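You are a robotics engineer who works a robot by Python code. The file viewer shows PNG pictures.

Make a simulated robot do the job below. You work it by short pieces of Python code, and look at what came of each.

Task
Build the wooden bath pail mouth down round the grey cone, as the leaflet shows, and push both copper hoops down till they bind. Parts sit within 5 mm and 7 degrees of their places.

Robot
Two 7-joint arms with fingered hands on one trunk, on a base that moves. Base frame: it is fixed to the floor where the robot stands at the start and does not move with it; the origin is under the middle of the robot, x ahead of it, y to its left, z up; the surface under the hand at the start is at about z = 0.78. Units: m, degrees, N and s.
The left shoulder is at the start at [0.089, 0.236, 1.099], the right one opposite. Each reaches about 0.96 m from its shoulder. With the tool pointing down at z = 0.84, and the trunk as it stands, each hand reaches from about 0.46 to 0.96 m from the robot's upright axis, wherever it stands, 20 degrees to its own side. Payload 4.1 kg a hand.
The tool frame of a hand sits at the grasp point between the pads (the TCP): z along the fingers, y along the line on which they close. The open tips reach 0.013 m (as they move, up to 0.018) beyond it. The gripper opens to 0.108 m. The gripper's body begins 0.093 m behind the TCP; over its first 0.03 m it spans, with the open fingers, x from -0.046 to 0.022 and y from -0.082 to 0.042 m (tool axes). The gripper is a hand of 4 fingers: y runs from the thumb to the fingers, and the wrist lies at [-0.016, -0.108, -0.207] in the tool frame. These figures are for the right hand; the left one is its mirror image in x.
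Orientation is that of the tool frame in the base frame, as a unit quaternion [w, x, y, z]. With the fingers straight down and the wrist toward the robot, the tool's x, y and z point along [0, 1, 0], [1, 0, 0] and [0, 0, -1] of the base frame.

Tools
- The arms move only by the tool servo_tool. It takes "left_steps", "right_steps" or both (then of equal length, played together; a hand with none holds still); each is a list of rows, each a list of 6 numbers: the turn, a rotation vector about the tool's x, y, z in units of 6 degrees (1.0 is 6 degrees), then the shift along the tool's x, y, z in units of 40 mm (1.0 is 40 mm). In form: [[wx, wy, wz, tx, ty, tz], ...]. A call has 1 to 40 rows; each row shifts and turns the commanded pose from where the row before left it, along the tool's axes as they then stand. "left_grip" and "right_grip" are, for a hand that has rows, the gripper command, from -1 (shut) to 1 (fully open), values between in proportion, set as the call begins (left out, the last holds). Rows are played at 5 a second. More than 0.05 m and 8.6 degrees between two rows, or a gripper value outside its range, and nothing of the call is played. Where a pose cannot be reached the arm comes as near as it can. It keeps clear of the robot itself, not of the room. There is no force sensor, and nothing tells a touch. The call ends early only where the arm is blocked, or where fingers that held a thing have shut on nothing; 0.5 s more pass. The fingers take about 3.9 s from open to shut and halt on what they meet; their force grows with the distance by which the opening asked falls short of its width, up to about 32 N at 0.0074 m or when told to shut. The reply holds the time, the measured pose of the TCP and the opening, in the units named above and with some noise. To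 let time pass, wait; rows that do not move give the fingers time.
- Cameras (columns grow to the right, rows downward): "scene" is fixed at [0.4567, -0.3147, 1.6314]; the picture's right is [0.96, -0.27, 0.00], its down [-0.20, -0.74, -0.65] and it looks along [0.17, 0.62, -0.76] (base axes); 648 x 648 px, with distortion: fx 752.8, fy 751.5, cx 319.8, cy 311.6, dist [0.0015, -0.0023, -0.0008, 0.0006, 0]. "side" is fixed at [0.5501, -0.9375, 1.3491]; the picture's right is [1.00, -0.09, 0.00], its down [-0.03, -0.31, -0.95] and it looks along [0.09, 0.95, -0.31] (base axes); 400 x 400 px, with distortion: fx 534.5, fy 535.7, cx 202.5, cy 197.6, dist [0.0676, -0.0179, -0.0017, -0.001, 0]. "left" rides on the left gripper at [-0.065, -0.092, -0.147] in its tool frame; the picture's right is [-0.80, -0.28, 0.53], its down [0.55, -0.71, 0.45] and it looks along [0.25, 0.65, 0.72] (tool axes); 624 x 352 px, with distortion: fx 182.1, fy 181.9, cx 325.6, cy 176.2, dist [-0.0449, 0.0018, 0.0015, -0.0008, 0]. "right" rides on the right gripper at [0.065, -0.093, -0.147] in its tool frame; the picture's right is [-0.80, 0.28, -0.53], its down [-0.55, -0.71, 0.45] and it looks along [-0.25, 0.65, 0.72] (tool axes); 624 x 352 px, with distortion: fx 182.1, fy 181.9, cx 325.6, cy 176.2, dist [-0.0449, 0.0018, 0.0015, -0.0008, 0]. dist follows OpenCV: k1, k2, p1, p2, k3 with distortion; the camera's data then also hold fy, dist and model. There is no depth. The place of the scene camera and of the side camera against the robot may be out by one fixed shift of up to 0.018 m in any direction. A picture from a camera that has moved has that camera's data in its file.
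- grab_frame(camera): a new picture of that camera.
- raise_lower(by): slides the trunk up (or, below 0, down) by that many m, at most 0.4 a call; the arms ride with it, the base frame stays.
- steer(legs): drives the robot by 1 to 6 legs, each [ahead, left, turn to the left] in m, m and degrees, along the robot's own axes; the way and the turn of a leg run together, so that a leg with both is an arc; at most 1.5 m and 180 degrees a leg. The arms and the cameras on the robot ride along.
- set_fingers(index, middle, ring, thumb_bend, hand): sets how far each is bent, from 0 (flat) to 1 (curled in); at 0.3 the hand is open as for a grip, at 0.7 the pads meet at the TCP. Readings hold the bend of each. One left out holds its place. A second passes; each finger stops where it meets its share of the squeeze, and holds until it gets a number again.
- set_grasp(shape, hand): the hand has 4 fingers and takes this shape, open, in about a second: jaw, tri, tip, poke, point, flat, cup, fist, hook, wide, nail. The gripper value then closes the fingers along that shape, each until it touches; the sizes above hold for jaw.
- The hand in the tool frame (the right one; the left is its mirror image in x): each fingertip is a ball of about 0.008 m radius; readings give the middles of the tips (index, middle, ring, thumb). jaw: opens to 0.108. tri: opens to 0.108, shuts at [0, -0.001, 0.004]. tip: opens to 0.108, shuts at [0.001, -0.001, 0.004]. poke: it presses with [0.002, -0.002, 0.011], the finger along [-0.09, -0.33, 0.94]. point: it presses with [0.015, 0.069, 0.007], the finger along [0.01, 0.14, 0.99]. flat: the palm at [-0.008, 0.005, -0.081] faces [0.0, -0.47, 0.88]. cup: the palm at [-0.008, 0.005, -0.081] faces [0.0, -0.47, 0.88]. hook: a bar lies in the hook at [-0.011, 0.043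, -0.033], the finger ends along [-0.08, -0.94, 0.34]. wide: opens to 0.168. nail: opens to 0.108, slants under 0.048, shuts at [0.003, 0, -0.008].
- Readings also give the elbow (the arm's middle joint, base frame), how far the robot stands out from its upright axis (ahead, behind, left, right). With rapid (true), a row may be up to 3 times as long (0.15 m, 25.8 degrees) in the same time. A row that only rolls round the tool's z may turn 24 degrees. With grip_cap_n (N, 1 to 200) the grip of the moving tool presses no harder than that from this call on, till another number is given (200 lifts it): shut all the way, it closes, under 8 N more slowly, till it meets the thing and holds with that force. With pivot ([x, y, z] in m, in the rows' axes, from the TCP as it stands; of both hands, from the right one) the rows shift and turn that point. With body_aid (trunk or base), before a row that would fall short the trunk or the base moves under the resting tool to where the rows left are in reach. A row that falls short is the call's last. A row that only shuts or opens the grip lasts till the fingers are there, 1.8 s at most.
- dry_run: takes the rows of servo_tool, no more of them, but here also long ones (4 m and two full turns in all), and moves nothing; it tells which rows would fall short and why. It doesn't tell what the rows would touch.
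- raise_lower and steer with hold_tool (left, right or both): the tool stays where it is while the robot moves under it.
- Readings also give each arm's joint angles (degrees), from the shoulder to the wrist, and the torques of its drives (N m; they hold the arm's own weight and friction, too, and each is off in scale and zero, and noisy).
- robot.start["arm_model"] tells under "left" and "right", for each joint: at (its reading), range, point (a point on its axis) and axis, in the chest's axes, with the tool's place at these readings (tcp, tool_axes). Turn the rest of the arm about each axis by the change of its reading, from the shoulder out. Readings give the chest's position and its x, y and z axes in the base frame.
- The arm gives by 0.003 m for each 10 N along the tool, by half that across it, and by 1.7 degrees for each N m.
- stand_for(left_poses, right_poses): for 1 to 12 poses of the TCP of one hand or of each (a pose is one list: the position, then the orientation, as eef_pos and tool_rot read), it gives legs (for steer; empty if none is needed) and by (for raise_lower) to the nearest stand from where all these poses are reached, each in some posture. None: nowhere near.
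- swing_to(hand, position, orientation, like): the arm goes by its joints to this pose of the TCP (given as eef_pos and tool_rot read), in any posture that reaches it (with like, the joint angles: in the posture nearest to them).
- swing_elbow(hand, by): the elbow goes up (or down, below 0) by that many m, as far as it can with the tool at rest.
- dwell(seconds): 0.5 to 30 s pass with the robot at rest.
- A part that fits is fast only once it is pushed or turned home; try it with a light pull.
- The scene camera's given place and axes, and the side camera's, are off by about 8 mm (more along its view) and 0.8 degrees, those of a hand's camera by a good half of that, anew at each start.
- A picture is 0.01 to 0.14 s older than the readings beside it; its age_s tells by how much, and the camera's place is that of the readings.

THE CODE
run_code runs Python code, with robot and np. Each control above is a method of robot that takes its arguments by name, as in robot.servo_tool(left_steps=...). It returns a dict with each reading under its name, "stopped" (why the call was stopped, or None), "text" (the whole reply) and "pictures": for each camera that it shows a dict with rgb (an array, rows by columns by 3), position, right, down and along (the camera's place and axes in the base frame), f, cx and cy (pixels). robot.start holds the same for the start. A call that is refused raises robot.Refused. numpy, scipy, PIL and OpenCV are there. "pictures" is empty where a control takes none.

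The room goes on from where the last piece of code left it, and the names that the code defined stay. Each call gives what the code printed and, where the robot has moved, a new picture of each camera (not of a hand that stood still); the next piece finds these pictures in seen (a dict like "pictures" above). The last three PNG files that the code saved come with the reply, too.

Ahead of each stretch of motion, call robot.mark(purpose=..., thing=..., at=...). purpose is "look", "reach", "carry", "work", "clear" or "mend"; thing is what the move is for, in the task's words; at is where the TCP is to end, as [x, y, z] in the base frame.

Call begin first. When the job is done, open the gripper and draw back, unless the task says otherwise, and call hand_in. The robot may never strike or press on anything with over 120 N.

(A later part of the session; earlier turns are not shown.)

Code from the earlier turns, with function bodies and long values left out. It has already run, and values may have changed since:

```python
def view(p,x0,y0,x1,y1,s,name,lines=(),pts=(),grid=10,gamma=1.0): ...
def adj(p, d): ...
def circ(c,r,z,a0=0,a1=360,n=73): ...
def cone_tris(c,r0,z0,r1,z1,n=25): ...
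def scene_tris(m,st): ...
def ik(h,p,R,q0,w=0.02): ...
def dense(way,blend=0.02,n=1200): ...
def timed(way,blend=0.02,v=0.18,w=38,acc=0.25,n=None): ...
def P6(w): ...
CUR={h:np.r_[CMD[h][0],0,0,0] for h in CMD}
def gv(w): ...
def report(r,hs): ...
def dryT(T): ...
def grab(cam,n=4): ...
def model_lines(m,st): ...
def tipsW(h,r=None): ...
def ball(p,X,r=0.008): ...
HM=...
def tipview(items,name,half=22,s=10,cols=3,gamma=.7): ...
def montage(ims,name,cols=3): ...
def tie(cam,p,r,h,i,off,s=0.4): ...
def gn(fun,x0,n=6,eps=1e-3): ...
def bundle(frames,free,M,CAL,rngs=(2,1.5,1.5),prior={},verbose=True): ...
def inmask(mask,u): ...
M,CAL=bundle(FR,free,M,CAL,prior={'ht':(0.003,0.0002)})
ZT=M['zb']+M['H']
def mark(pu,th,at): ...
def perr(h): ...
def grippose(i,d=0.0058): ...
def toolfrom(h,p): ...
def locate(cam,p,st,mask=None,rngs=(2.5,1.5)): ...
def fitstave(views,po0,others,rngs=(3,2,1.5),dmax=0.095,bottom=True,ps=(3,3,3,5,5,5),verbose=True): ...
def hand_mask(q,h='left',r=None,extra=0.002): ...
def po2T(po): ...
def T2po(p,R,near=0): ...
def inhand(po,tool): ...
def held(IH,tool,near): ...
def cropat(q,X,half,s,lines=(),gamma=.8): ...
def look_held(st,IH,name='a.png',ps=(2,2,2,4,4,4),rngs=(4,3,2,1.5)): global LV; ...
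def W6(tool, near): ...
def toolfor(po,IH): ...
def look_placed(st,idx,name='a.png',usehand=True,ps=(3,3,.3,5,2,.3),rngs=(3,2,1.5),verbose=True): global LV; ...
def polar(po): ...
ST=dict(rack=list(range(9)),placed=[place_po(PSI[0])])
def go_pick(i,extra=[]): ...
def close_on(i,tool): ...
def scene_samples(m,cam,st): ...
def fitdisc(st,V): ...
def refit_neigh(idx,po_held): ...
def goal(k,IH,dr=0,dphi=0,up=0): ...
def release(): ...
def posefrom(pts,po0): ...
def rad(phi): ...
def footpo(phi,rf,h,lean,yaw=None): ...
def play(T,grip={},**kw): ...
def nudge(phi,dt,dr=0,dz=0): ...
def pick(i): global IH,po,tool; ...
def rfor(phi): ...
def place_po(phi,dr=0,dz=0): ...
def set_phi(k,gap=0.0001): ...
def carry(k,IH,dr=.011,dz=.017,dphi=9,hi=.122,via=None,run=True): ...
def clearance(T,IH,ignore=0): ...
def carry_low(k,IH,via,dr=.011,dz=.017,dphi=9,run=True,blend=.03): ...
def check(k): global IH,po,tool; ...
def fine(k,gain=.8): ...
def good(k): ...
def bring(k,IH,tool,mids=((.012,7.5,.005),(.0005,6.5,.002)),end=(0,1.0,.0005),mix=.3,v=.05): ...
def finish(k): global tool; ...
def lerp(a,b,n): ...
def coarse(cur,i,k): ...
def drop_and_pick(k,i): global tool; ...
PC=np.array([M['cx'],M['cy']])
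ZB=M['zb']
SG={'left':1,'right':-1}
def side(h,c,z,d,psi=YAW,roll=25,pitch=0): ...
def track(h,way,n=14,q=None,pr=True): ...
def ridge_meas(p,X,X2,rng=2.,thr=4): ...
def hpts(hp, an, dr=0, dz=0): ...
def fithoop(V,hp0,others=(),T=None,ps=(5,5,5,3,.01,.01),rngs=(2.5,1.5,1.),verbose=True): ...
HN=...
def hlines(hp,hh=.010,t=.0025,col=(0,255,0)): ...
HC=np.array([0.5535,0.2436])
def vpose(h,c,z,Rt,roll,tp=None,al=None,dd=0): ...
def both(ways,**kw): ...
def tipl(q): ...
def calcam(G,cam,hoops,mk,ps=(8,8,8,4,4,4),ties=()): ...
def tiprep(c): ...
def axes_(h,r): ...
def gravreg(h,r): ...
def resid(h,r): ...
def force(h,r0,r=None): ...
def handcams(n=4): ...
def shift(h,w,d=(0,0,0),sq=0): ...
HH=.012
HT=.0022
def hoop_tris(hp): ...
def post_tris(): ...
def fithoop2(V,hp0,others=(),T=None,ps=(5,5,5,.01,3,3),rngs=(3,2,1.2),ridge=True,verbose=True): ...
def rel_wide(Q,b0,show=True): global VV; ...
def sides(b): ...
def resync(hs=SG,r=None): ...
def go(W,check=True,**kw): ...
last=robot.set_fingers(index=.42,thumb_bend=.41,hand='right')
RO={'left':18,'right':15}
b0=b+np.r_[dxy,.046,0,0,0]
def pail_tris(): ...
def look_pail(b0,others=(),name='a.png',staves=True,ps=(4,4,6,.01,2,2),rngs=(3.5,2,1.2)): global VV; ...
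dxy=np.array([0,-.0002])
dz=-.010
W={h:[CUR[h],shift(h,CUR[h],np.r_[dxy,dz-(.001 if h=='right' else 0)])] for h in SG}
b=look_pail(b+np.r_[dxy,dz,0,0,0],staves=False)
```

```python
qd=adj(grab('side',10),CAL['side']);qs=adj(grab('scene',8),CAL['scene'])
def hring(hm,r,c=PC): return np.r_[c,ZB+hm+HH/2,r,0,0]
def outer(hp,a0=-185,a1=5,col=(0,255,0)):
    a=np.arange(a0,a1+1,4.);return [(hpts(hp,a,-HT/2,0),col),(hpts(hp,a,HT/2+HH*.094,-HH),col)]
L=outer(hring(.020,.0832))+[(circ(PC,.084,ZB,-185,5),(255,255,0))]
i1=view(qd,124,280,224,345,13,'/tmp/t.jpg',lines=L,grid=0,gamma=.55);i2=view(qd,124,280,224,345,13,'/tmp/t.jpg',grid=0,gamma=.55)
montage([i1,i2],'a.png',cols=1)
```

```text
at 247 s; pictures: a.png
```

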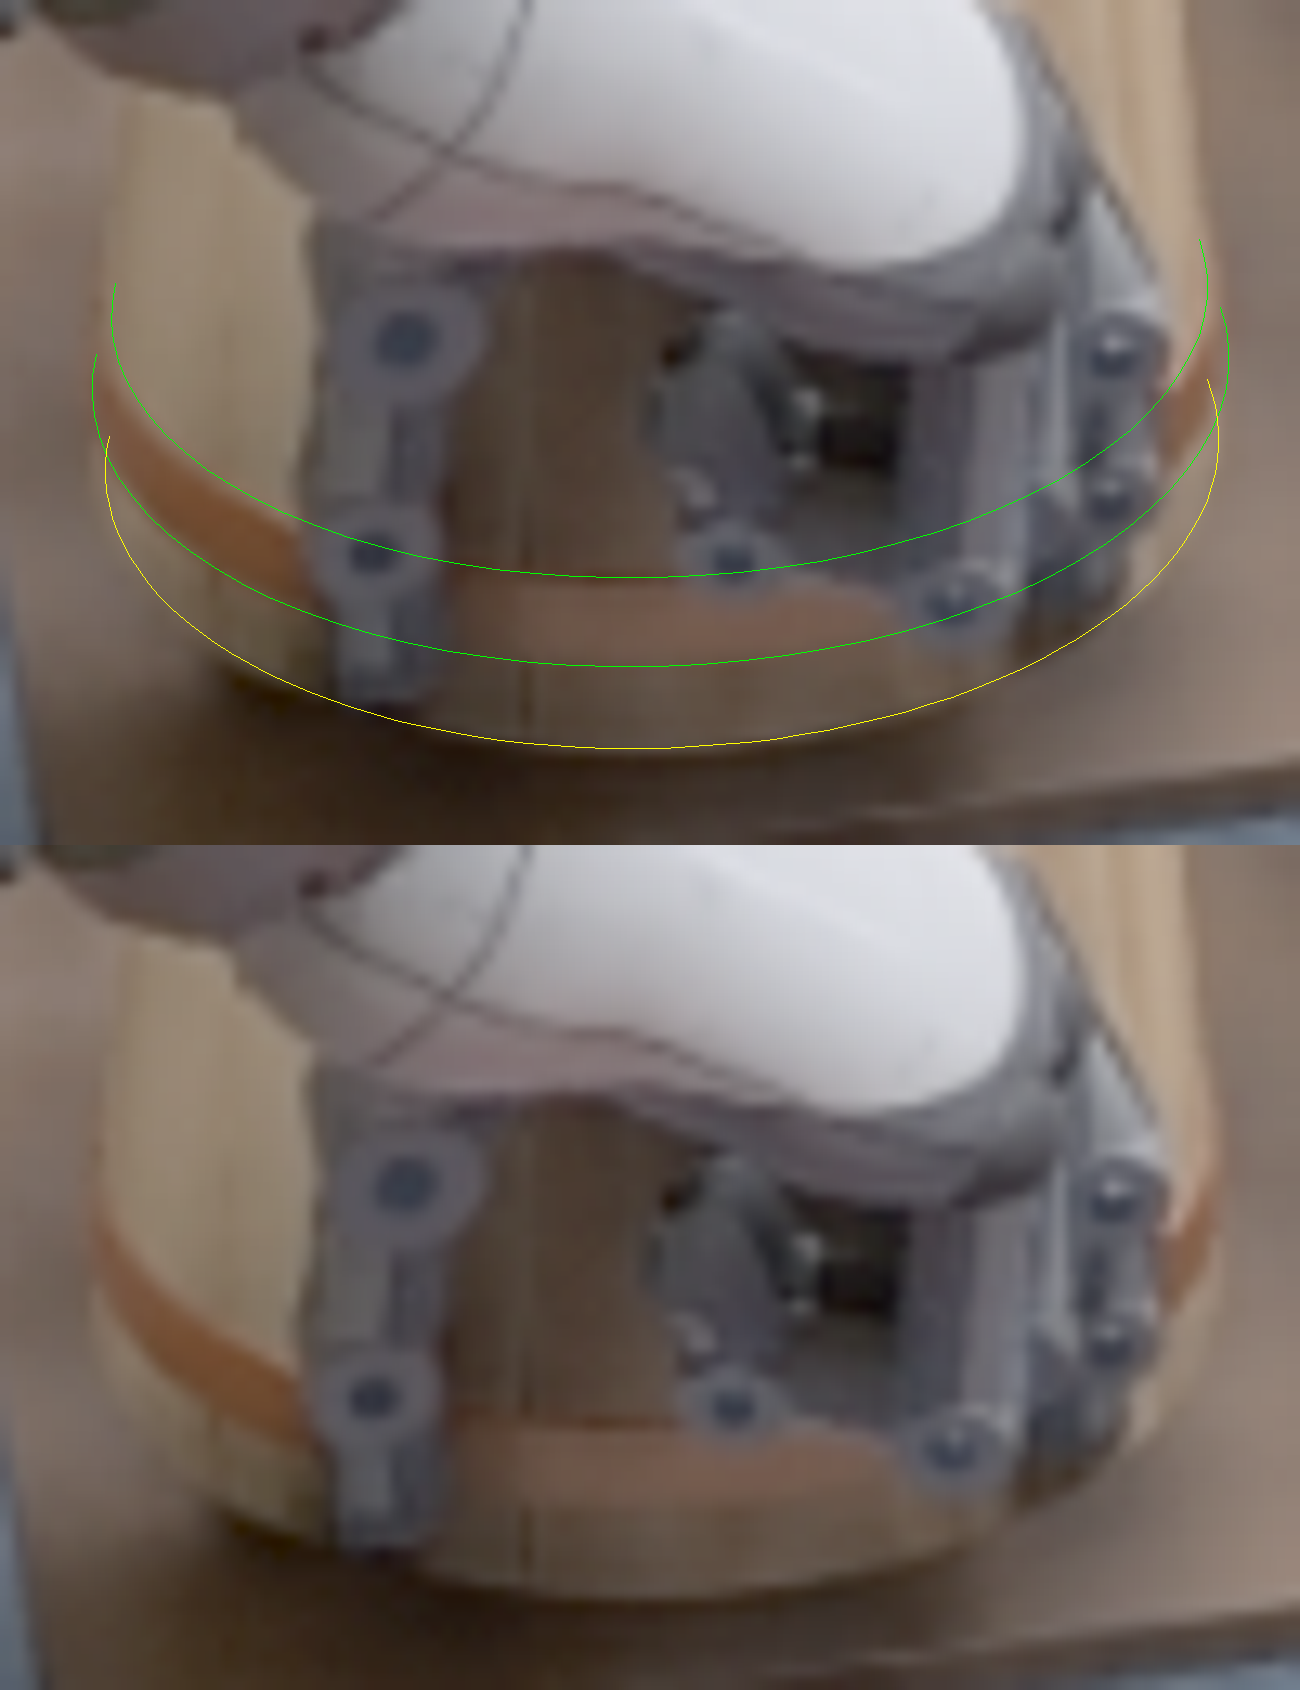

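```python
cp=PC+[-.0003,.0008]
W={h:[CUR[h],vpose(h,cp,.8125,.092,RO[h],dd=.002),vpose(h,cp,.833,.092,RO[h],dd=.002),vpose(h,cp,.833,.0866,RO[h],dd=-.002)] for h in SG}
mark('reach','wide copper hoop',W['left'][-1]);r=go(W,v=.03,acc=.04,blend=.002);tiprep(PC);R0=last
def press(z,Rt,dd=-.003,v=.012):
    W={h:[CUR[h],vpose(h,cp,z[h] if isinstance(z,dict) else z,Rt,RO[h],dd=dd)] for h in SG}
    r=go(W,check=False,v=v,acc=.03);tiprep(PC);return r
mark('work','wide copper hoop',vpose('left',cp,.818,.0873,RO['left']));r=press(.818,.0873)
def sideview(hms,name='a.png',y0=280,y1=345):
    global qd
    qd=adj(grab('side',10),CAL['side']);L=sum([outer(hring(*x)) for x in hms],[])+[(circ(PC,.084,ZB,-185,5),(255,255,0))]
    montage([view(qd,124,y0,224,y1,12,'/tmp/t.jpg',lines=L,grid=0,gamma=.55),view(qd,124,y0,224,y1,12,'/tmp/t.jpg',grid=0,gamma=.55)],name,cols=1)
sideview([(.020,.0832)])
```

```text
left pos [0.5813 0.0668 0.8347] err mm [ 0.9  2.7 -1.2] rot err [ 0.52 -0.06 -0.45] w 0.0739 q [54.3, 44.8, -63.2, 130.4, 30.9, -91.4, 107.1]
   tips [[-0.0085, 0.0451, 0.0039], [0.0098, -0.0046, -0.0504], [0.0272, -0.0072, -0.06], [0.004, -0.0419, 0.0029]] bend [0.42, 0.93, 0.95, 0.42] tq [22.51, 1.29, 10.88, 4.94, -2.05, 2.89, 0.87]
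right pos [ 0.5968 -0.0846  0.836 ] err mm [-1.  -3.  -0.3] rot err [-0.3   0.01 -0.21] w 0.0798 q [64.4, 53.7, -58.4, 111.8, -128.1, 71.2, -101.8]
   tips [[0.009, 0.0469, 0.0045], [-0.0093, -0.0042, -0.0508], [-0.0271, -0.0069, -0.0597], [-0.0051, -0.0467, 0.0019]] bend [0.4, 0.93, 0.95, 0.43] tq [14.39, 6.03, 9.98, 2.17, 1.22, -2.19, 0.19]
clock 250.0 stopped None chest [0.0037, 0.0009, 1.0895]
left force [-1.1 -1.1  3.8]
right force [-0.5 -8.2  1.2]
left tips r [87.6 85. ] ang [ 63.8 125. ] z [0.8322 0.832 ] deflect mm [[-0.6, 0.0, -0.1], [-0.3, 6.1, -0.4]]
right tips r [85.8 87.2] ang [ -49.8 -116.2] z [0.8331 0.8337] deflect mm [[1.3, 1.1, -0.1], [0.0, 1.0, -1.0]]
left pos [0.5811 0.0668 0.8241] err mm [0.7 2.8 3.2] rot err [0.34 0.07 0.52] w 0.0776 q [52.9, 44.3, -63.9, 129.5, 29.2, -91.0, 107.6]
   tips [[-0.0098, 0.0475, 0.0042], [0.0098, -0.0046, -0.0504], [0.0272, -0.0072, -0.06], [0.0053, -0.045, 0.003]] bend [0.41, 0.93, 0.95, 0.42] tq [17.92, -0.43, 6.49, 5.09, -0.44, 2.74, 0.08]
right pos [ 0.5959 -0.0842  0.826 ] err mm [-1.9 -2.8  4.7] rot err [-0.14 -0.47 -0.27] w 0.0799 q [63.3, 53.3, -59.0, 111.7, -129.9, 70.2, -101.3]
   tips [[0.0072, 0.0478, 0.0058], [-0.0093, -0.0042, -0.0508], [-0.0271, -0.0069, -0.0597], [-0.0052, -0.0461, 0.0024]] bend [0.4, 0.93, 0.95, 0.43] tq [12.39, 3.65, 6.57, 0.52, 1.33, -2.17, 0.42]
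clock 252.3 stopped None chest [0.0015, 0.0003, 1.087]
left force [-3.   0.2 -8.5]
right force [ 4.5  4.2 -8.2]
left tips r [88.8 86.7] ang [ 62.4 126.9] z [0.8215 0.8211] deflect mm [[-1.9, 2.4, 0.2], [1.0, 3.0, -0.3]]
right tips r [86.6 86.9] ang [ -50.3 -116.5] z [0.8218 0.8228] deflect mm [[-0.5, 2.0, 1.2], [-0.1, 1.6, -0.5]]
at 252 s; pictures: scene, right, left, side, a.png
```

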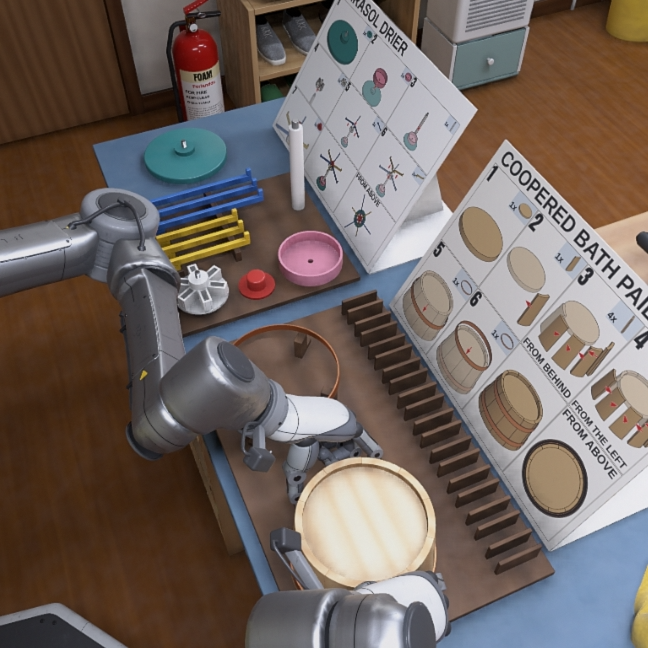

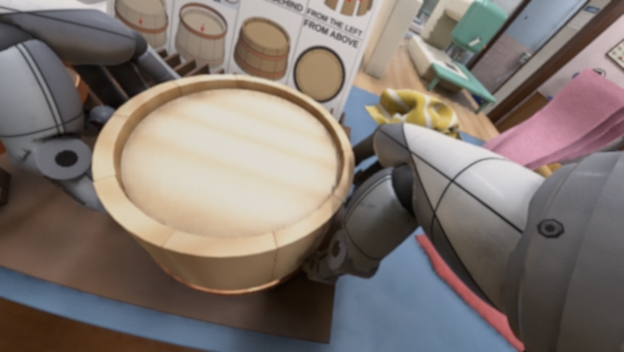

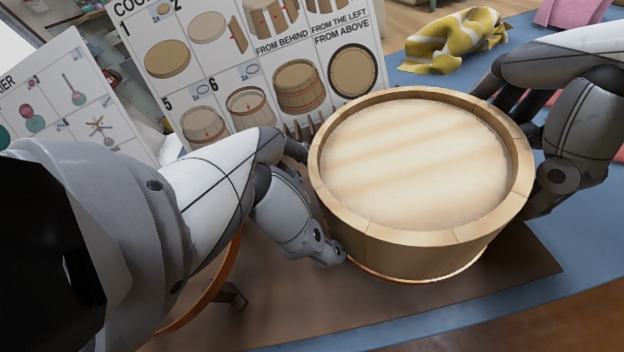

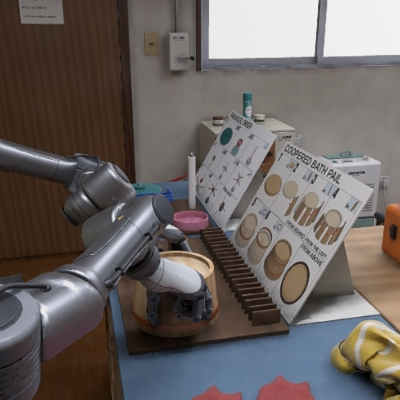

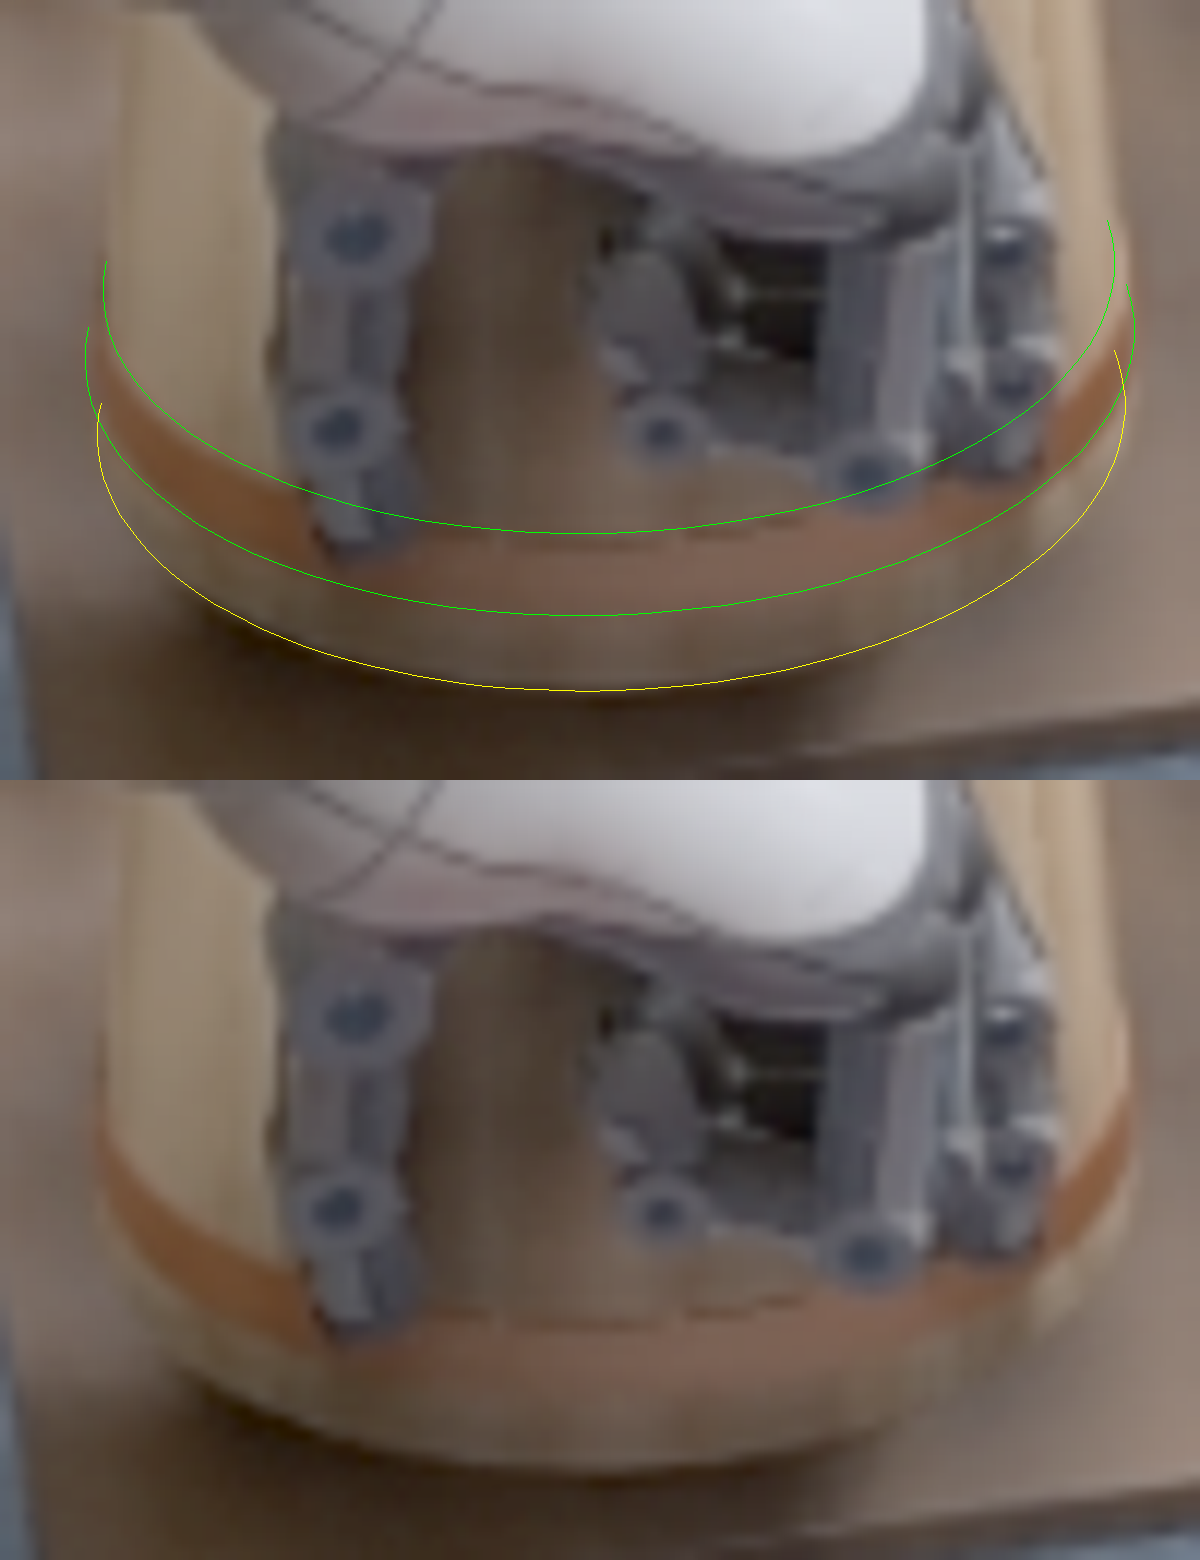

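```python
qd_prev=qd
mark('work','wide copper hoop',vpose('left',cp,.812,.0873,RO['left']));r=press(.812,.0873,dd=-.0055,v=.008)
sideview([(.020,.0832)])
```

```text
left pos [0.5812 0.0659 0.822 ] err mm [0.5 4.4 7.1] rot err [0.34 0.04 0.36] w 0.0802 q [52.8, 44.1, -63.9, 129.0, 29.0, -90.5, 107.2]
   tips [[-0.0101, 0.0472, 0.0043], [0.0098, -0.0046, -0.0504], [0.0272, -0.0072, -0.06], [0.0056, -0.0465, 0.0031]] bend [0.41, 0.93, 0.95, 0.41] tq [14.3, -3.39, 2.68, 3.75, 0.98, 3.37, 0.3]
right pos [ 0.5975 -0.0844  0.8237] err mm [ 0.  -5.5  8.4] rot err [-0.31 -0.5  -0.03] w 0.0801 q [63.2, 53.1, -59.1, 111.1, -129.9, 69.8, -101.9]
   tips [[0.0068, 0.0475, 0.0059], [-0.0093, -0.0042, -0.0508], [-0.0271, -0.0069, -0.0597], [-0.0053, -0.0468, 0.0017]] bend [0.41, 0.93, 0.95, 0.43] tq [10.16, -2.46, 4.72, 3.05, 2.86, -3.17, 0.35]
clock 254.0 stopped None chest [0.0016, 0.0006, 1.0883]
left force [ -0.6  -5.8 -19. ]
right force [  1.4  11.7 -13.8]
left tips r [87.5 86.9] ang [ 62. 128.] z [0.8194 0.8189] deflect mm [[-2.2, 2.1, 0.3], [1.3, 1.5, -0.2]]
right tips r [87.7 87.1] ang [ -49.8 -115.8] z [0.8193 0.8211] deflect mm [[-0.9, 1.7, 1.3], [-0.2, 0.9, -1.2]]
at 254 s; pictures: scene, side, a.png
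```

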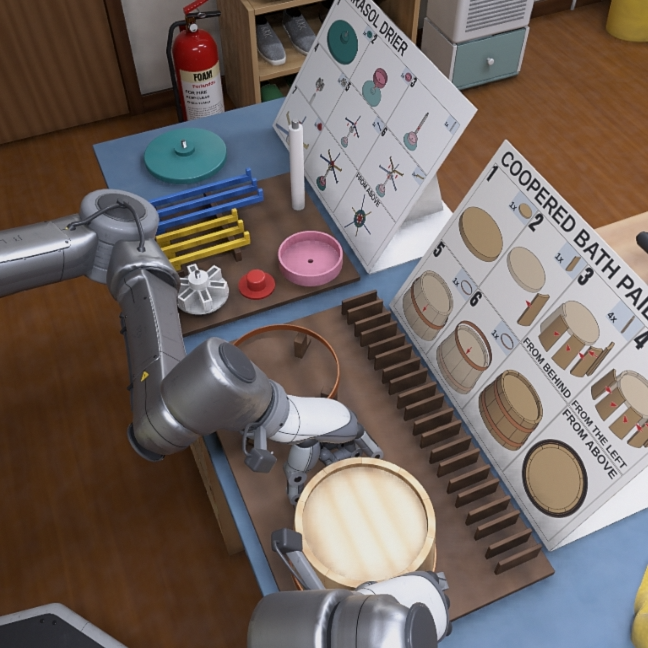

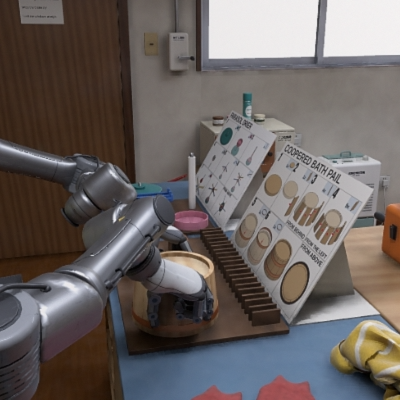

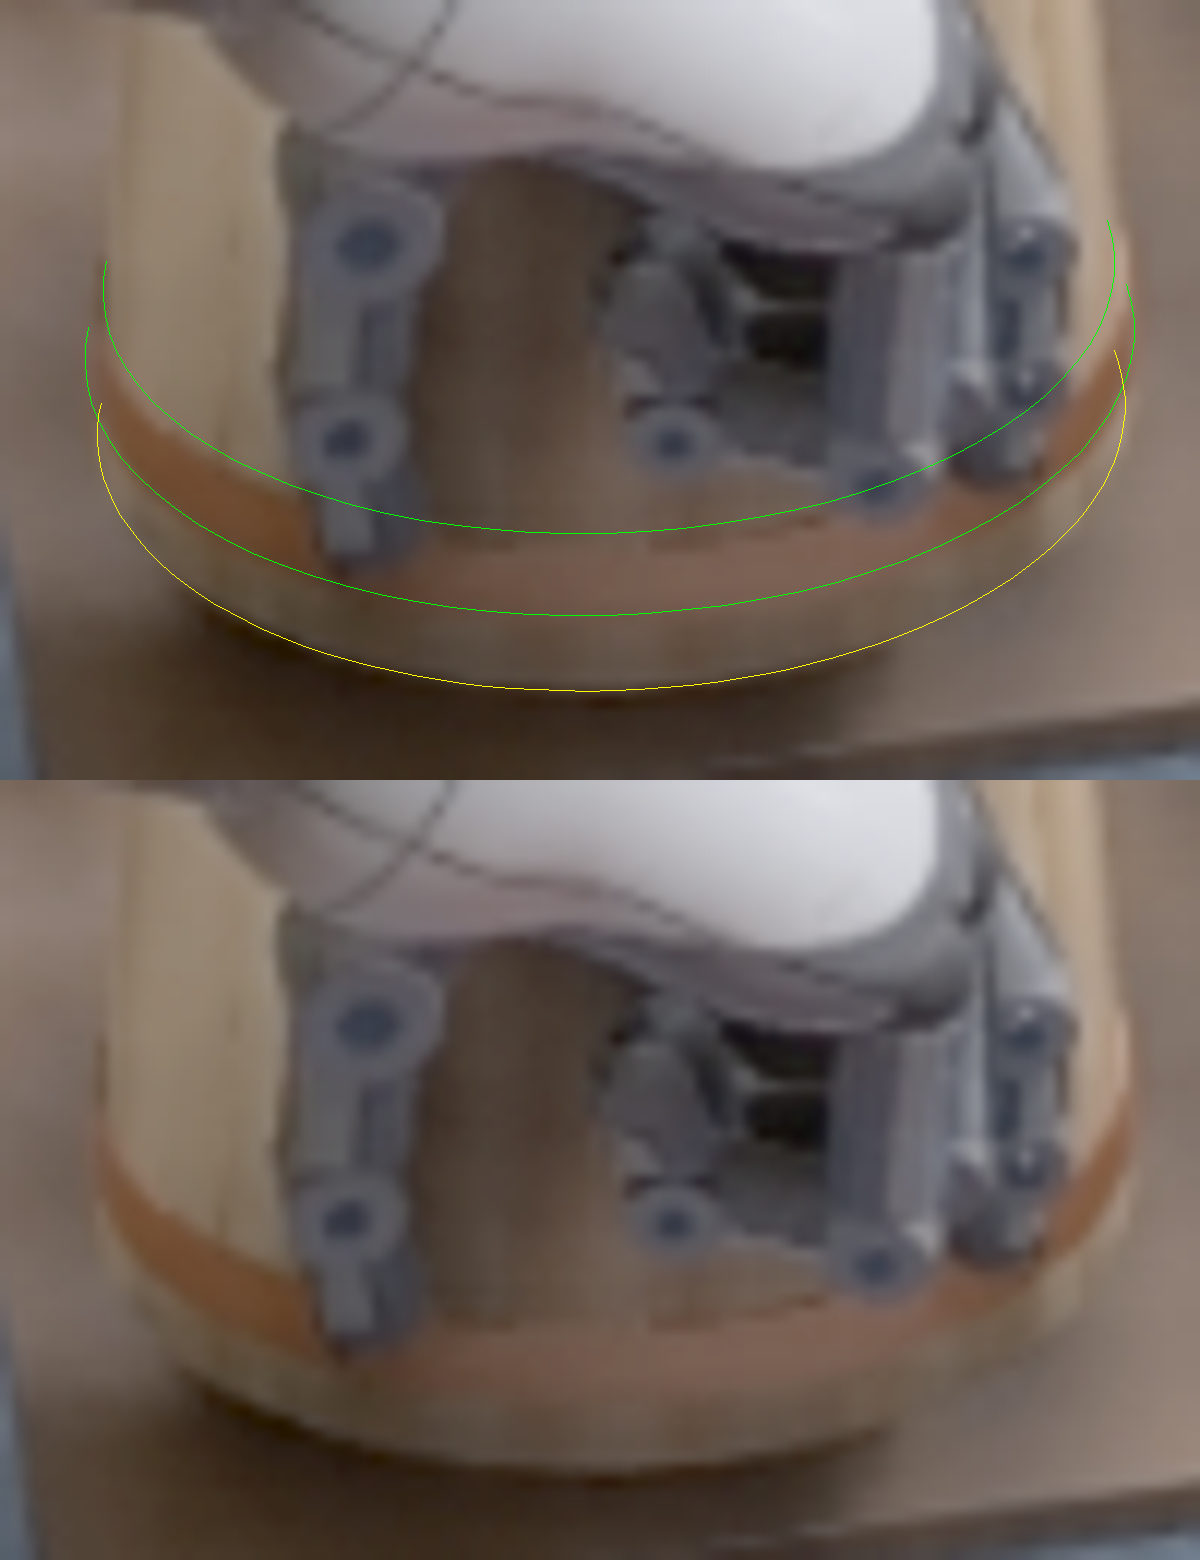

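```python
W={h:[CUR[h],vpose(h,cp,.821,.088,RO[h],dd=-.002),vpose(h,cp,.821,.092,RO[h],dd=.003),vpose(h,cp,.809,.092,RO[h],dd=.003),vpose(h,cp,.809,.092,RO[h],dd=-.0055)] for h in SG}
mark('reach','wide copper hoop',W['left'][-1]);r=go(W,v=.03,acc=.04,blend=.002);tiprep(PC);R0=last
qd0=adj(grab('side',10),CAL['side']);qs0=adj(grab('scene',6),CAL['scene'])
W={h:[CUR[h],shift(h,CUR[h],(0,0,.0055))] for h in SG}
mark('work','wide copper hoop',W['left'][-1]);r=go(W,check=False,v=.008,acc=.02);tiprep(PC)
qd=adj(grab('side',10),CAL['side']);qs=adj(grab('scene',6),CAL['scene'])
L=outer(hring(.0185,.0832))+[(circ(PC,.084,ZB,-185,5),(255,255,0)),(circ(PC,.0746,ZT),(255,255,0))]
montage([view(q,124,245,224,345,8,'/tmp/t.jpg',lines=LL,grid=0,gamma=.55) for LL in(L,()) for q in(qd0,qd)],'a.png',cols=2)
```

```text
left pos [0.5798 0.0711 0.8122] err mm [-0.3  4.1  0.3] rot err [ 0.32  0.38 -0.62] w 0.073 q [52.0, 45.1, -64.8, 129.4, 28.2, -89.0, 106.8]
   tips [[-0.0088, 0.0458, 0.0028], [0.0098, -0.0046, -0.0504], [0.0272, -0.0072, -0.06], [0.0039, -0.0411, 0.0031]] bend [0.42, 0.93, 0.95, 0.43] tq [20.92, -2.0, 8.89, 5.62, -1.24, 3.62, 0.98]
right pos [ 0.5986 -0.0901  0.8126] err mm [ 0.4 -5.7  0.3] rot err [-0.38 -0.03 -0.54] w 0.0801 q [62.3, 53.5, -59.5, 111.2, -130.6, 69.4, -101.5]
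   tips [[0.0107, 0.0469, 0.0039], [-0.0093, -0.0042, -0.0508], [-0.0271, -0.0069, -0.0597], [-0.0053, -0.0468, 0.0017]] bend [0.41, 0.93, 0.95, 0.42] tq [13.9, -0.58, 9.36, 6.45, 2.8, -4.36, 0.37]
clock 256.7 stopped None chest [0.0038, -0.0003, 1.0875]
left force [-0.6 -4.6 -4.2]
right force [-3.5 11.1 -2.5]
left tips r [91.2 89.1] ang [ 65.4 123.7] z [0.8104 0.8096] deflect mm [[-0.9, 0.7, -1.2], [-0.4, 6.9, -0.2]]
right tips r [90.3 91.4] ang [ -50.7 -113.8] z [0.8107 0.8104] deflect mm [[3.0, 1.1, -0.7], [-0.2, 0.9, -1.2]]
left pos [0.5802 0.0688 0.8142] err mm [ 0.1  1.8 -3.2] rot err [ 0.59  0.03 -0.47] w 0.076 q [52.2, 44.9, -64.7, 129.6, 28.2, -89.5, 106.9]
   tips [[-0.0093, 0.0468, 0.0037], [0.0098, -0.0046, -0.0504], [0.0272, -0.0072, -0.06], [0.0048, -0.0435, 0.0029]] bend [0.42, 0.93, 0.95, 0.42] tq [22.94, -0.39, 10.58, 5.6, -2.0, 3.03, 0.93]
right pos [ 0.5984 -0.0867  0.816 ] err mm [ 0.2 -2.3 -1.8] rot err [-0.46  0.14  0.05] w 0.0828 q [62.8, 53.4, -59.4, 111.1, -129.9, 69.6, -102.0]
   tips [[0.0063, 0.0473, 0.0042], [-0.0093, -0.0042, -0.0508], [-0.0271, -0.0069, -0.0597], [-0.0069, -0.0497, 0.0029]] bend [0.41, 0.93, 0.95, 0.38] tq [15.09, 2.89, 10.35, 3.4, 1.98, -3.56, 0.6]
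clock 258.4 stopped None chest [0.0037, 0.0015, 1.0886]
left force [-0.2  3.6  4.7]
right force [ 4.4 -4.1  2.2]
left tips r [89.5 88.6] ang [ 63.8 125.6] z [0.812  0.8114] deflect mm [[-1.4, 1.7, -0.3], [0.5, 4.5, -0.4]]
right tips r [90.5 91.2] ang [ -50.8 -116. ] z [0.8126 0.8125] deflect mm [[-1.4, 1.5, -0.4], [-1.8, -2.0, 0.0]]
at 258 s; pictures: scene, right, left, side, a.png
```

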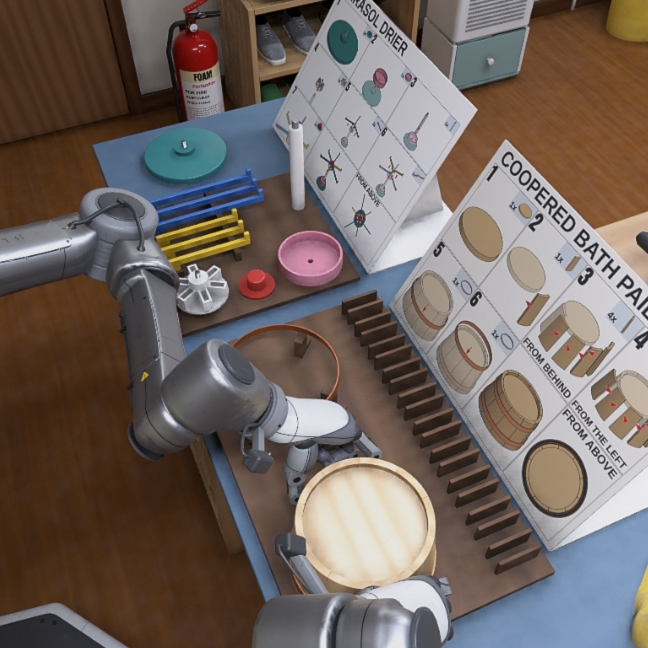

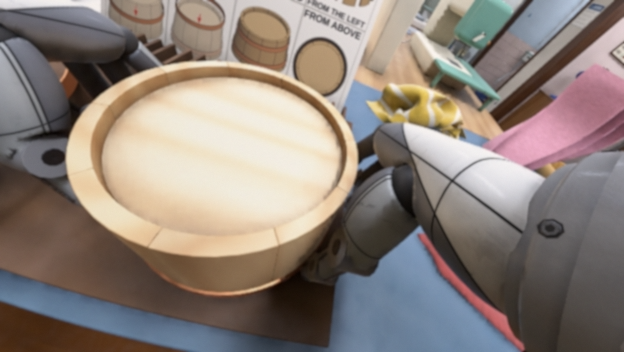

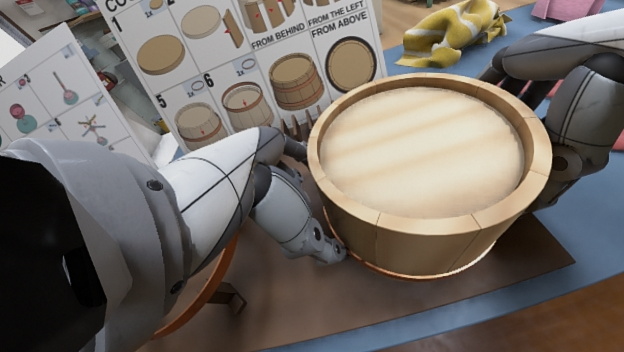

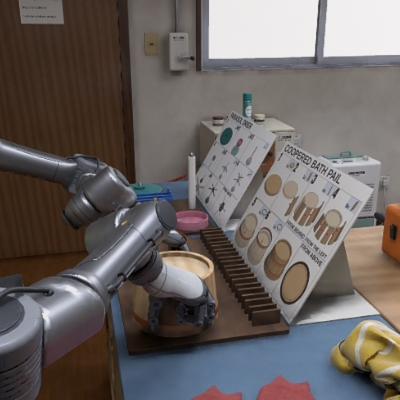

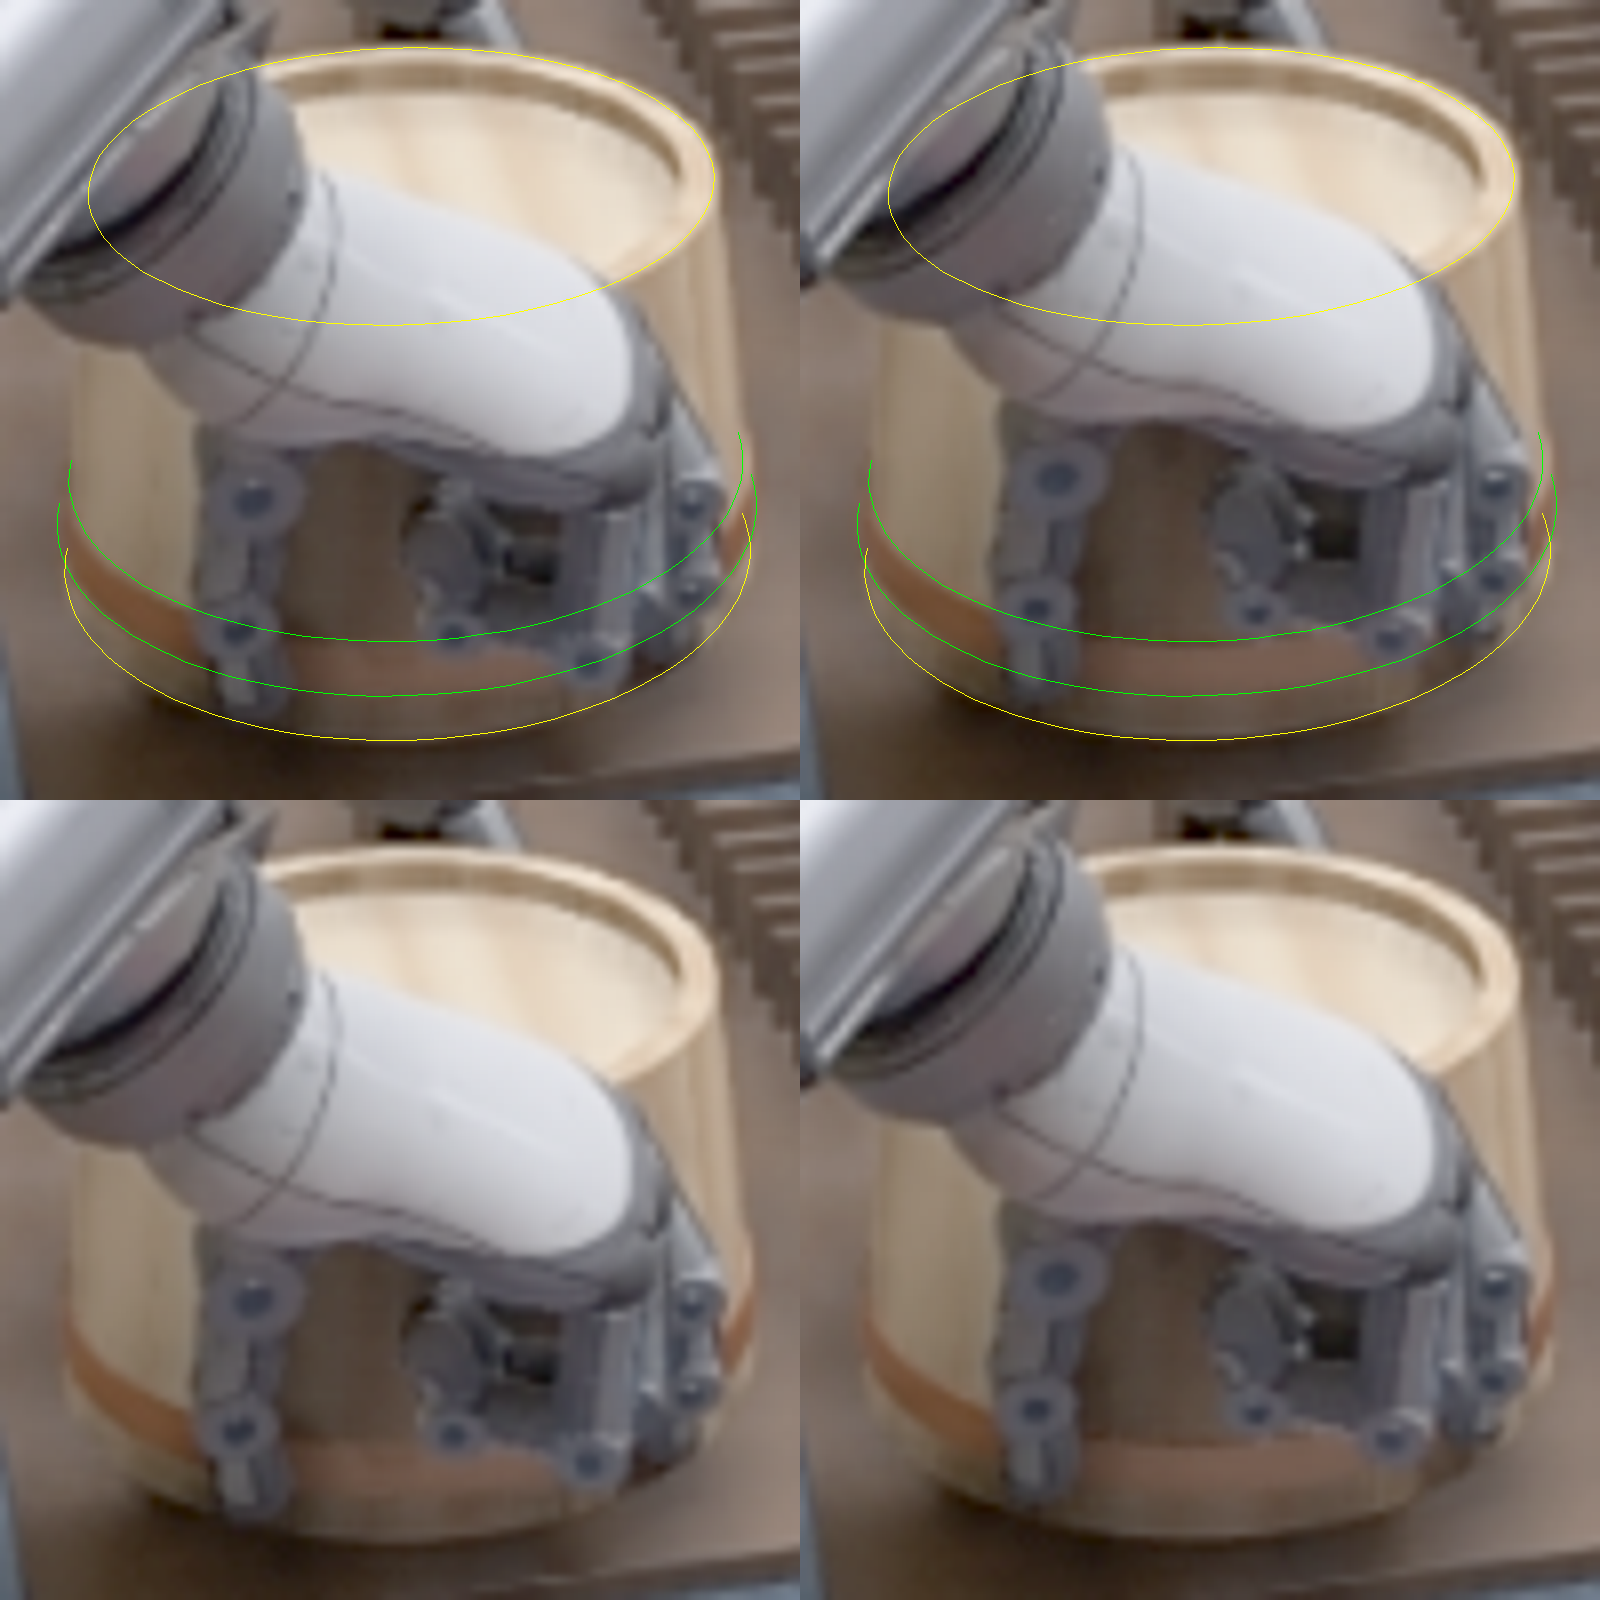

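```python
HWF=hring(.0185,.0832)
RN=.0866;c0=HC+[-.0005,0.0003]
W1={h:[CUR[h],vpose(h,cp,.8125,.092,RO[h],dd=.004),vpose(h,cp,.83,.092,RO[h],dd=.004),vpose(h,cp,.925,RN,RO[h],dd=.008),vpose(h,c0,.925,RN,RO[h],dd=.008),vpose(h,c0,.8315,RN,RO[h],dd=.004)] for h in SG}
T=both(W1,v=.14,acc=.12,blend=.018); print(len(T['left'])); print(np.c_[T['left'][:,:3],T['right'][:,:3]].round(4))
```

```text
22
[[ 0.5797  0.0699  0.8168  0.5985 -0.0873  0.8172]
 [ 0.579   0.0759  0.8193  0.5992 -0.0933  0.8197]
 [ 0.5789  0.0763  0.8316  0.5993 -0.0938  0.8321]
 [ 0.5789  0.076   0.8487  0.5993 -0.0934  0.8493]
 [ 0.579   0.0755  0.8705  0.5992 -0.0929  0.8711]
 [ 0.5791  0.0748  0.8969  0.5991 -0.0922  0.8976]
 [ 0.5785  0.0789  0.9236  0.5984 -0.0868  0.9241]
 [ 0.5748  0.1053  0.9279  0.5947 -0.0602  0.9283]
 [ 0.571   0.1328  0.9279  0.5908 -0.0327  0.9283]
 [ 0.5672  0.1603  0.9279  0.587  -0.0051  0.9283]
 [ 0.5633  0.1878  0.9279  0.5832  0.0224  0.9283]
 [ 0.5595  0.2153  0.9279  0.5793  0.05    0.9283]
 [ 0.5557  0.2429  0.9279  0.5755  0.0775  0.9283]
 [ 0.5519  0.2704  0.9279  0.5717  0.1051  0.9283]
 [ 0.548   0.2979  0.9279  0.5678  0.1326  0.9283]
 [ 0.5445  0.3236  0.922   0.5642  0.1586  0.9225]
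 [ 0.5441  0.3259  0.8962  0.5636  0.163   0.8968]
 [ 0.5442  0.3249  0.8744  0.5635  0.1639  0.875 ]
 [ 0.5443  0.3242  0.8573  0.5634  0.1646  0.8578]
 [ 0.5444  0.3237  0.845   0.5634  0.1652  0.8454]
 [ 0.5444  0.3234  0.8373  0.5633  0.1655  0.8377]
 [ 0.5444  0.3232  0.8344  0.5633  0.1656  0.8348]]
at 258 s; pictures: none, as the robot has not moved
```

```python
mark('reach','narrow copper hoop',W1['left'][-1]);r=go(W1,v=.13,acc=.07,blend=.018);tiprep(HC);R0=last
Q=handcams(4)
for h in SG: a=fithoop([(Q[h],HM[h])],HN,[],ps=(5,5,5,.01,.01,.01),rngs=(3.5,2.5,1.5,1))
```

```text
left pos [0.5461 0.3225 0.8335] err mm [ 1.7 -0.7 -0.9] rot err [ 0.12 -0.1   0.12] w 0.0698 q [24.6, 82.1, -39.4, 136.2, 41.0, -60.3, 89.5]
   tips [[-0.0082, 0.0461, 0.0034], [0.0098, -0.0046, -0.0504], [0.0272, -0.0072, -0.06], [0.0042, -0.0389, 0.0031]] bend [0.42, 0.93, 0.95, 0.43] tq [12.5, 14.31, 9.29, 2.4, -1.4, 0.41, 0.07]
right pos [0.5621 0.1651 0.8336] err mm [-1.2 -0.5 -1.2] rot err [-0.21  0.07 -0.04] w 0.0783 q [79.0, 19.1, -66.8, 95.4, -135.8, 83.2, -84.5]
   tips [[0.0088, 0.0455, 0.0046], [-0.0093, -0.0042, -0.0508], [-0.0271, -0.0069, -0.0597], [-0.005, -0.0476, 0.0028]] bend [0.42, 0.93, 0.95, 0.41] tq [14.75, 5.66, 9.05, 0.63, 0.17, -0.53, 0.11]
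clock 264.3 stopped None chest [0.0041, 0.0018, 1.0875]
left force [-14.1  16.5   9.6]
right force [  8.9 -13.4  -0.8]
left tips r [90.8 85.6] ang [ 64.3 122.5] z [0.8314 0.8305] deflect mm [[-0.3, 1.0, -0.6], [-0.1, 9.1, -0.2]]
right tips r [88.1 90.8] ang [ -52.1 -115.5] z [0.8305 0.8305] deflect mm [[1.1, -0.3, 0.0], [0.1, 0.1, -0.1]]
hoop d [-0.31 -2.25  0.09 -0.    0.    0.  ] sd [0.11 0.15 0.2  0.01 0.01 0.01] n [123] med 0.12 [0.5532 0.2415 0.8386 0.0778] tilt [-0.  0.]
hoop d [-0.88 -1.09 -0.36  0.    0.    0.  ] sd [0.07 0.09 0.14 0.01 0.01 0.01] n [165] med 0.12 [0.5527 0.2426 0.8382 0.0778] tilt [-0.  0.]
at 264 s; pictures: scene, right, left, side
```

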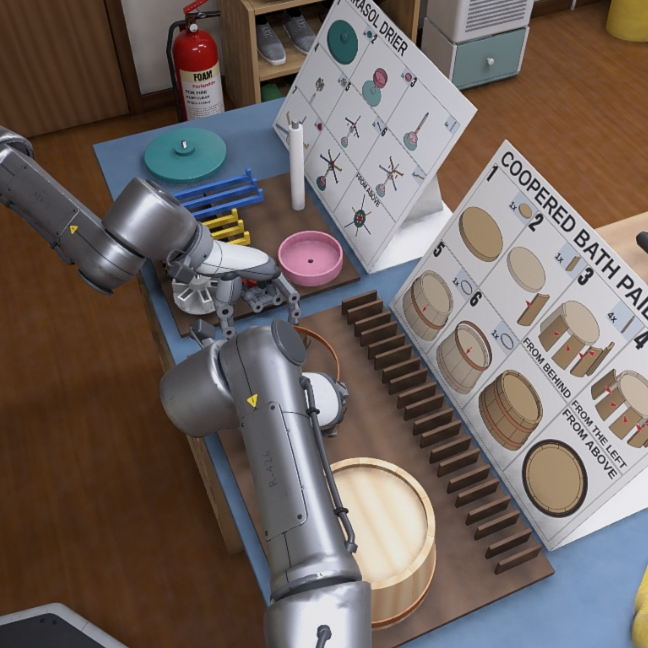

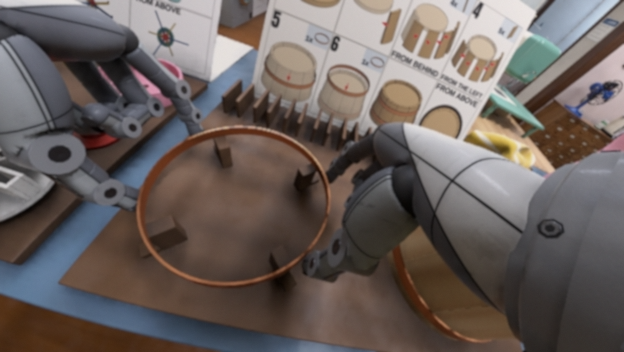

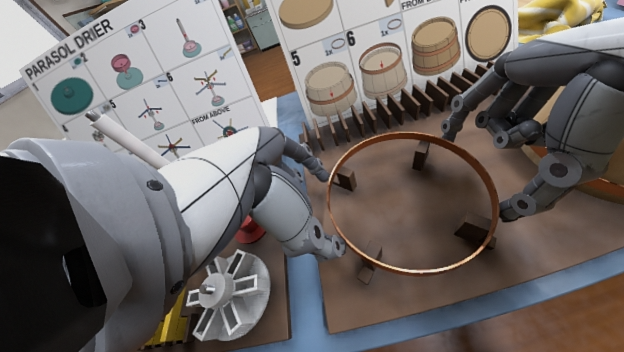

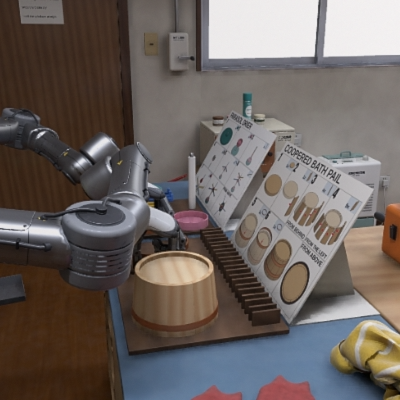

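```python
last=robot.set_fingers(index=.42,thumb_bend=.41,hand='left');report(last,['left']);tiprep(HC)
TP={h:np.array(last[h+'_fingertips'])[[0,3]] for h in SG};R0=last
c0=HC+[-.0007,-.0003]
W={h:[CUR[h],vpose(h,c0,.8315,RN,RO[h],dd=-.0055)] for h in SG}
mark('reach','narrow copper hoop',W['left'][-1]);r=go(W,v=.02,acc=.02,w=15);tiprep(HC)
Q=handcams(4)
for h in SG: a=fithoop([(Q[h],HM[h])],HN,[],ps=(5,5,5,.01,2,2),rngs=(3.5,2.5,1.5,1))
```

```text
left pos [0.5463 0.3224 0.8335] err mm [ 1.9 -0.8 -0.9] rot err [ 0.12 -0.1   0.12] w 0.0781 q [24.6, 82.1, -39.4, 136.2, 40.9, -60.4, 89.6]
   tips [[-0.0082, 0.0461, 0.0034], [0.0098, -0.0046, -0.0504], [0.0272, -0.0072, -0.06], [0.0048, -0.0466, 0.0028]] bend [0.42, 0.93, 0.95, 0.41] tq [12.35, 15.33, 9.48, 2.26, -1.39, 0.34, 0.06]
clock 265.5 stopped None chest [0.0042, 0.0018, 1.0875]
left tips r [90.8 88.7] ang [ 64.1 127. ] z [0.8314 0.8308] deflect mm [[-0.3, 1.0, -0.6], [0.5, 1.4, -0.5]]
right tips r [87.6 90.8] ang [ -52.5 -115.4] z [0.8311 0.8306] deflect mm [[1.2, -1.3, -0.4], [0.1, 0.1, -0.1]]
left pos [0.5453 0.3164 0.8337] err mm [ 1.   3.7 -0.2] rot err [ 0.43 -0.03  0.19] w 0.0808 q [25.5, 80.7, -40.0, 136.6, 40.1, -62.7, 90.5]
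   tips [[-0.0096, 0.0463, 0.0042], [0.0098, -0.0046, -0.0504], [0.0272, -0.0072, -0.06], [0.0055, -0.0478, 0.0027]] bend [0.41, 0.93, 0.95, 0.4] tq [14.04, 10.05, 9.05, 5.96, -0.86, 2.31, 0.34]
right pos [0.5618 0.1684 0.8345] err mm [-0.8 -5.1  0.2] rot err [-0.44 -0.14  0.13] w 0.0801 q [79.4, 18.3, -66.9, 94.5, -135.9, 83.7, -84.1]
   tips [[0.0075, 0.046, 0.0037], [-0.0093, -0.0042, -0.0508], [-0.0271, -0.0069, -0.0597], [-0.0055, -0.0475, 0.0029]] bend [0.42, 0.93, 0.95, 0.41] tq [16.46, 0.41, 10.35, 2.66, 0.47, -3.21, 0.4]
clock 267.5 stopped None chest [0.004, 0.0018, 1.0875]
left force [ 1.3 -9.7 -1.5]
right force [-1.2 11.9 -1.6]
left tips r [84.3 85.4] ang [ 62.3 130.7] z [0.831  0.8311] deflect mm [[-1.4, 0.2, 0.8], [0.7, -1.2, -0.1]]
right tips r [87.2 87.9] ang [ -51.4 -116.6] z [0.8318 0.8313] deflect mm [[-1.4, 1.5, -0.5], [-0.5, 0.1, 0.1]]
hoop d [ 0.59 -1.21  2.59  0.   -1.21 -0.24] sd [0.13 0.26 0.4  0.01 0.32 0.28] n [136] med 0.13 [0.5541 0.2425 0.8411 0.0778] tilt [-1.21 -0.24]
hoop d [ 0.82 -0.75  0.02 -0.   -0.02  0.05] sd [0.09 0.18 0.27 0.01 0.28 0.25] n [146] med 0.11 [0.5544 0.243  0.8386 0.0778] tilt [-0.02  0.05]
at 268 s; pictures: scene, right, left, side
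```

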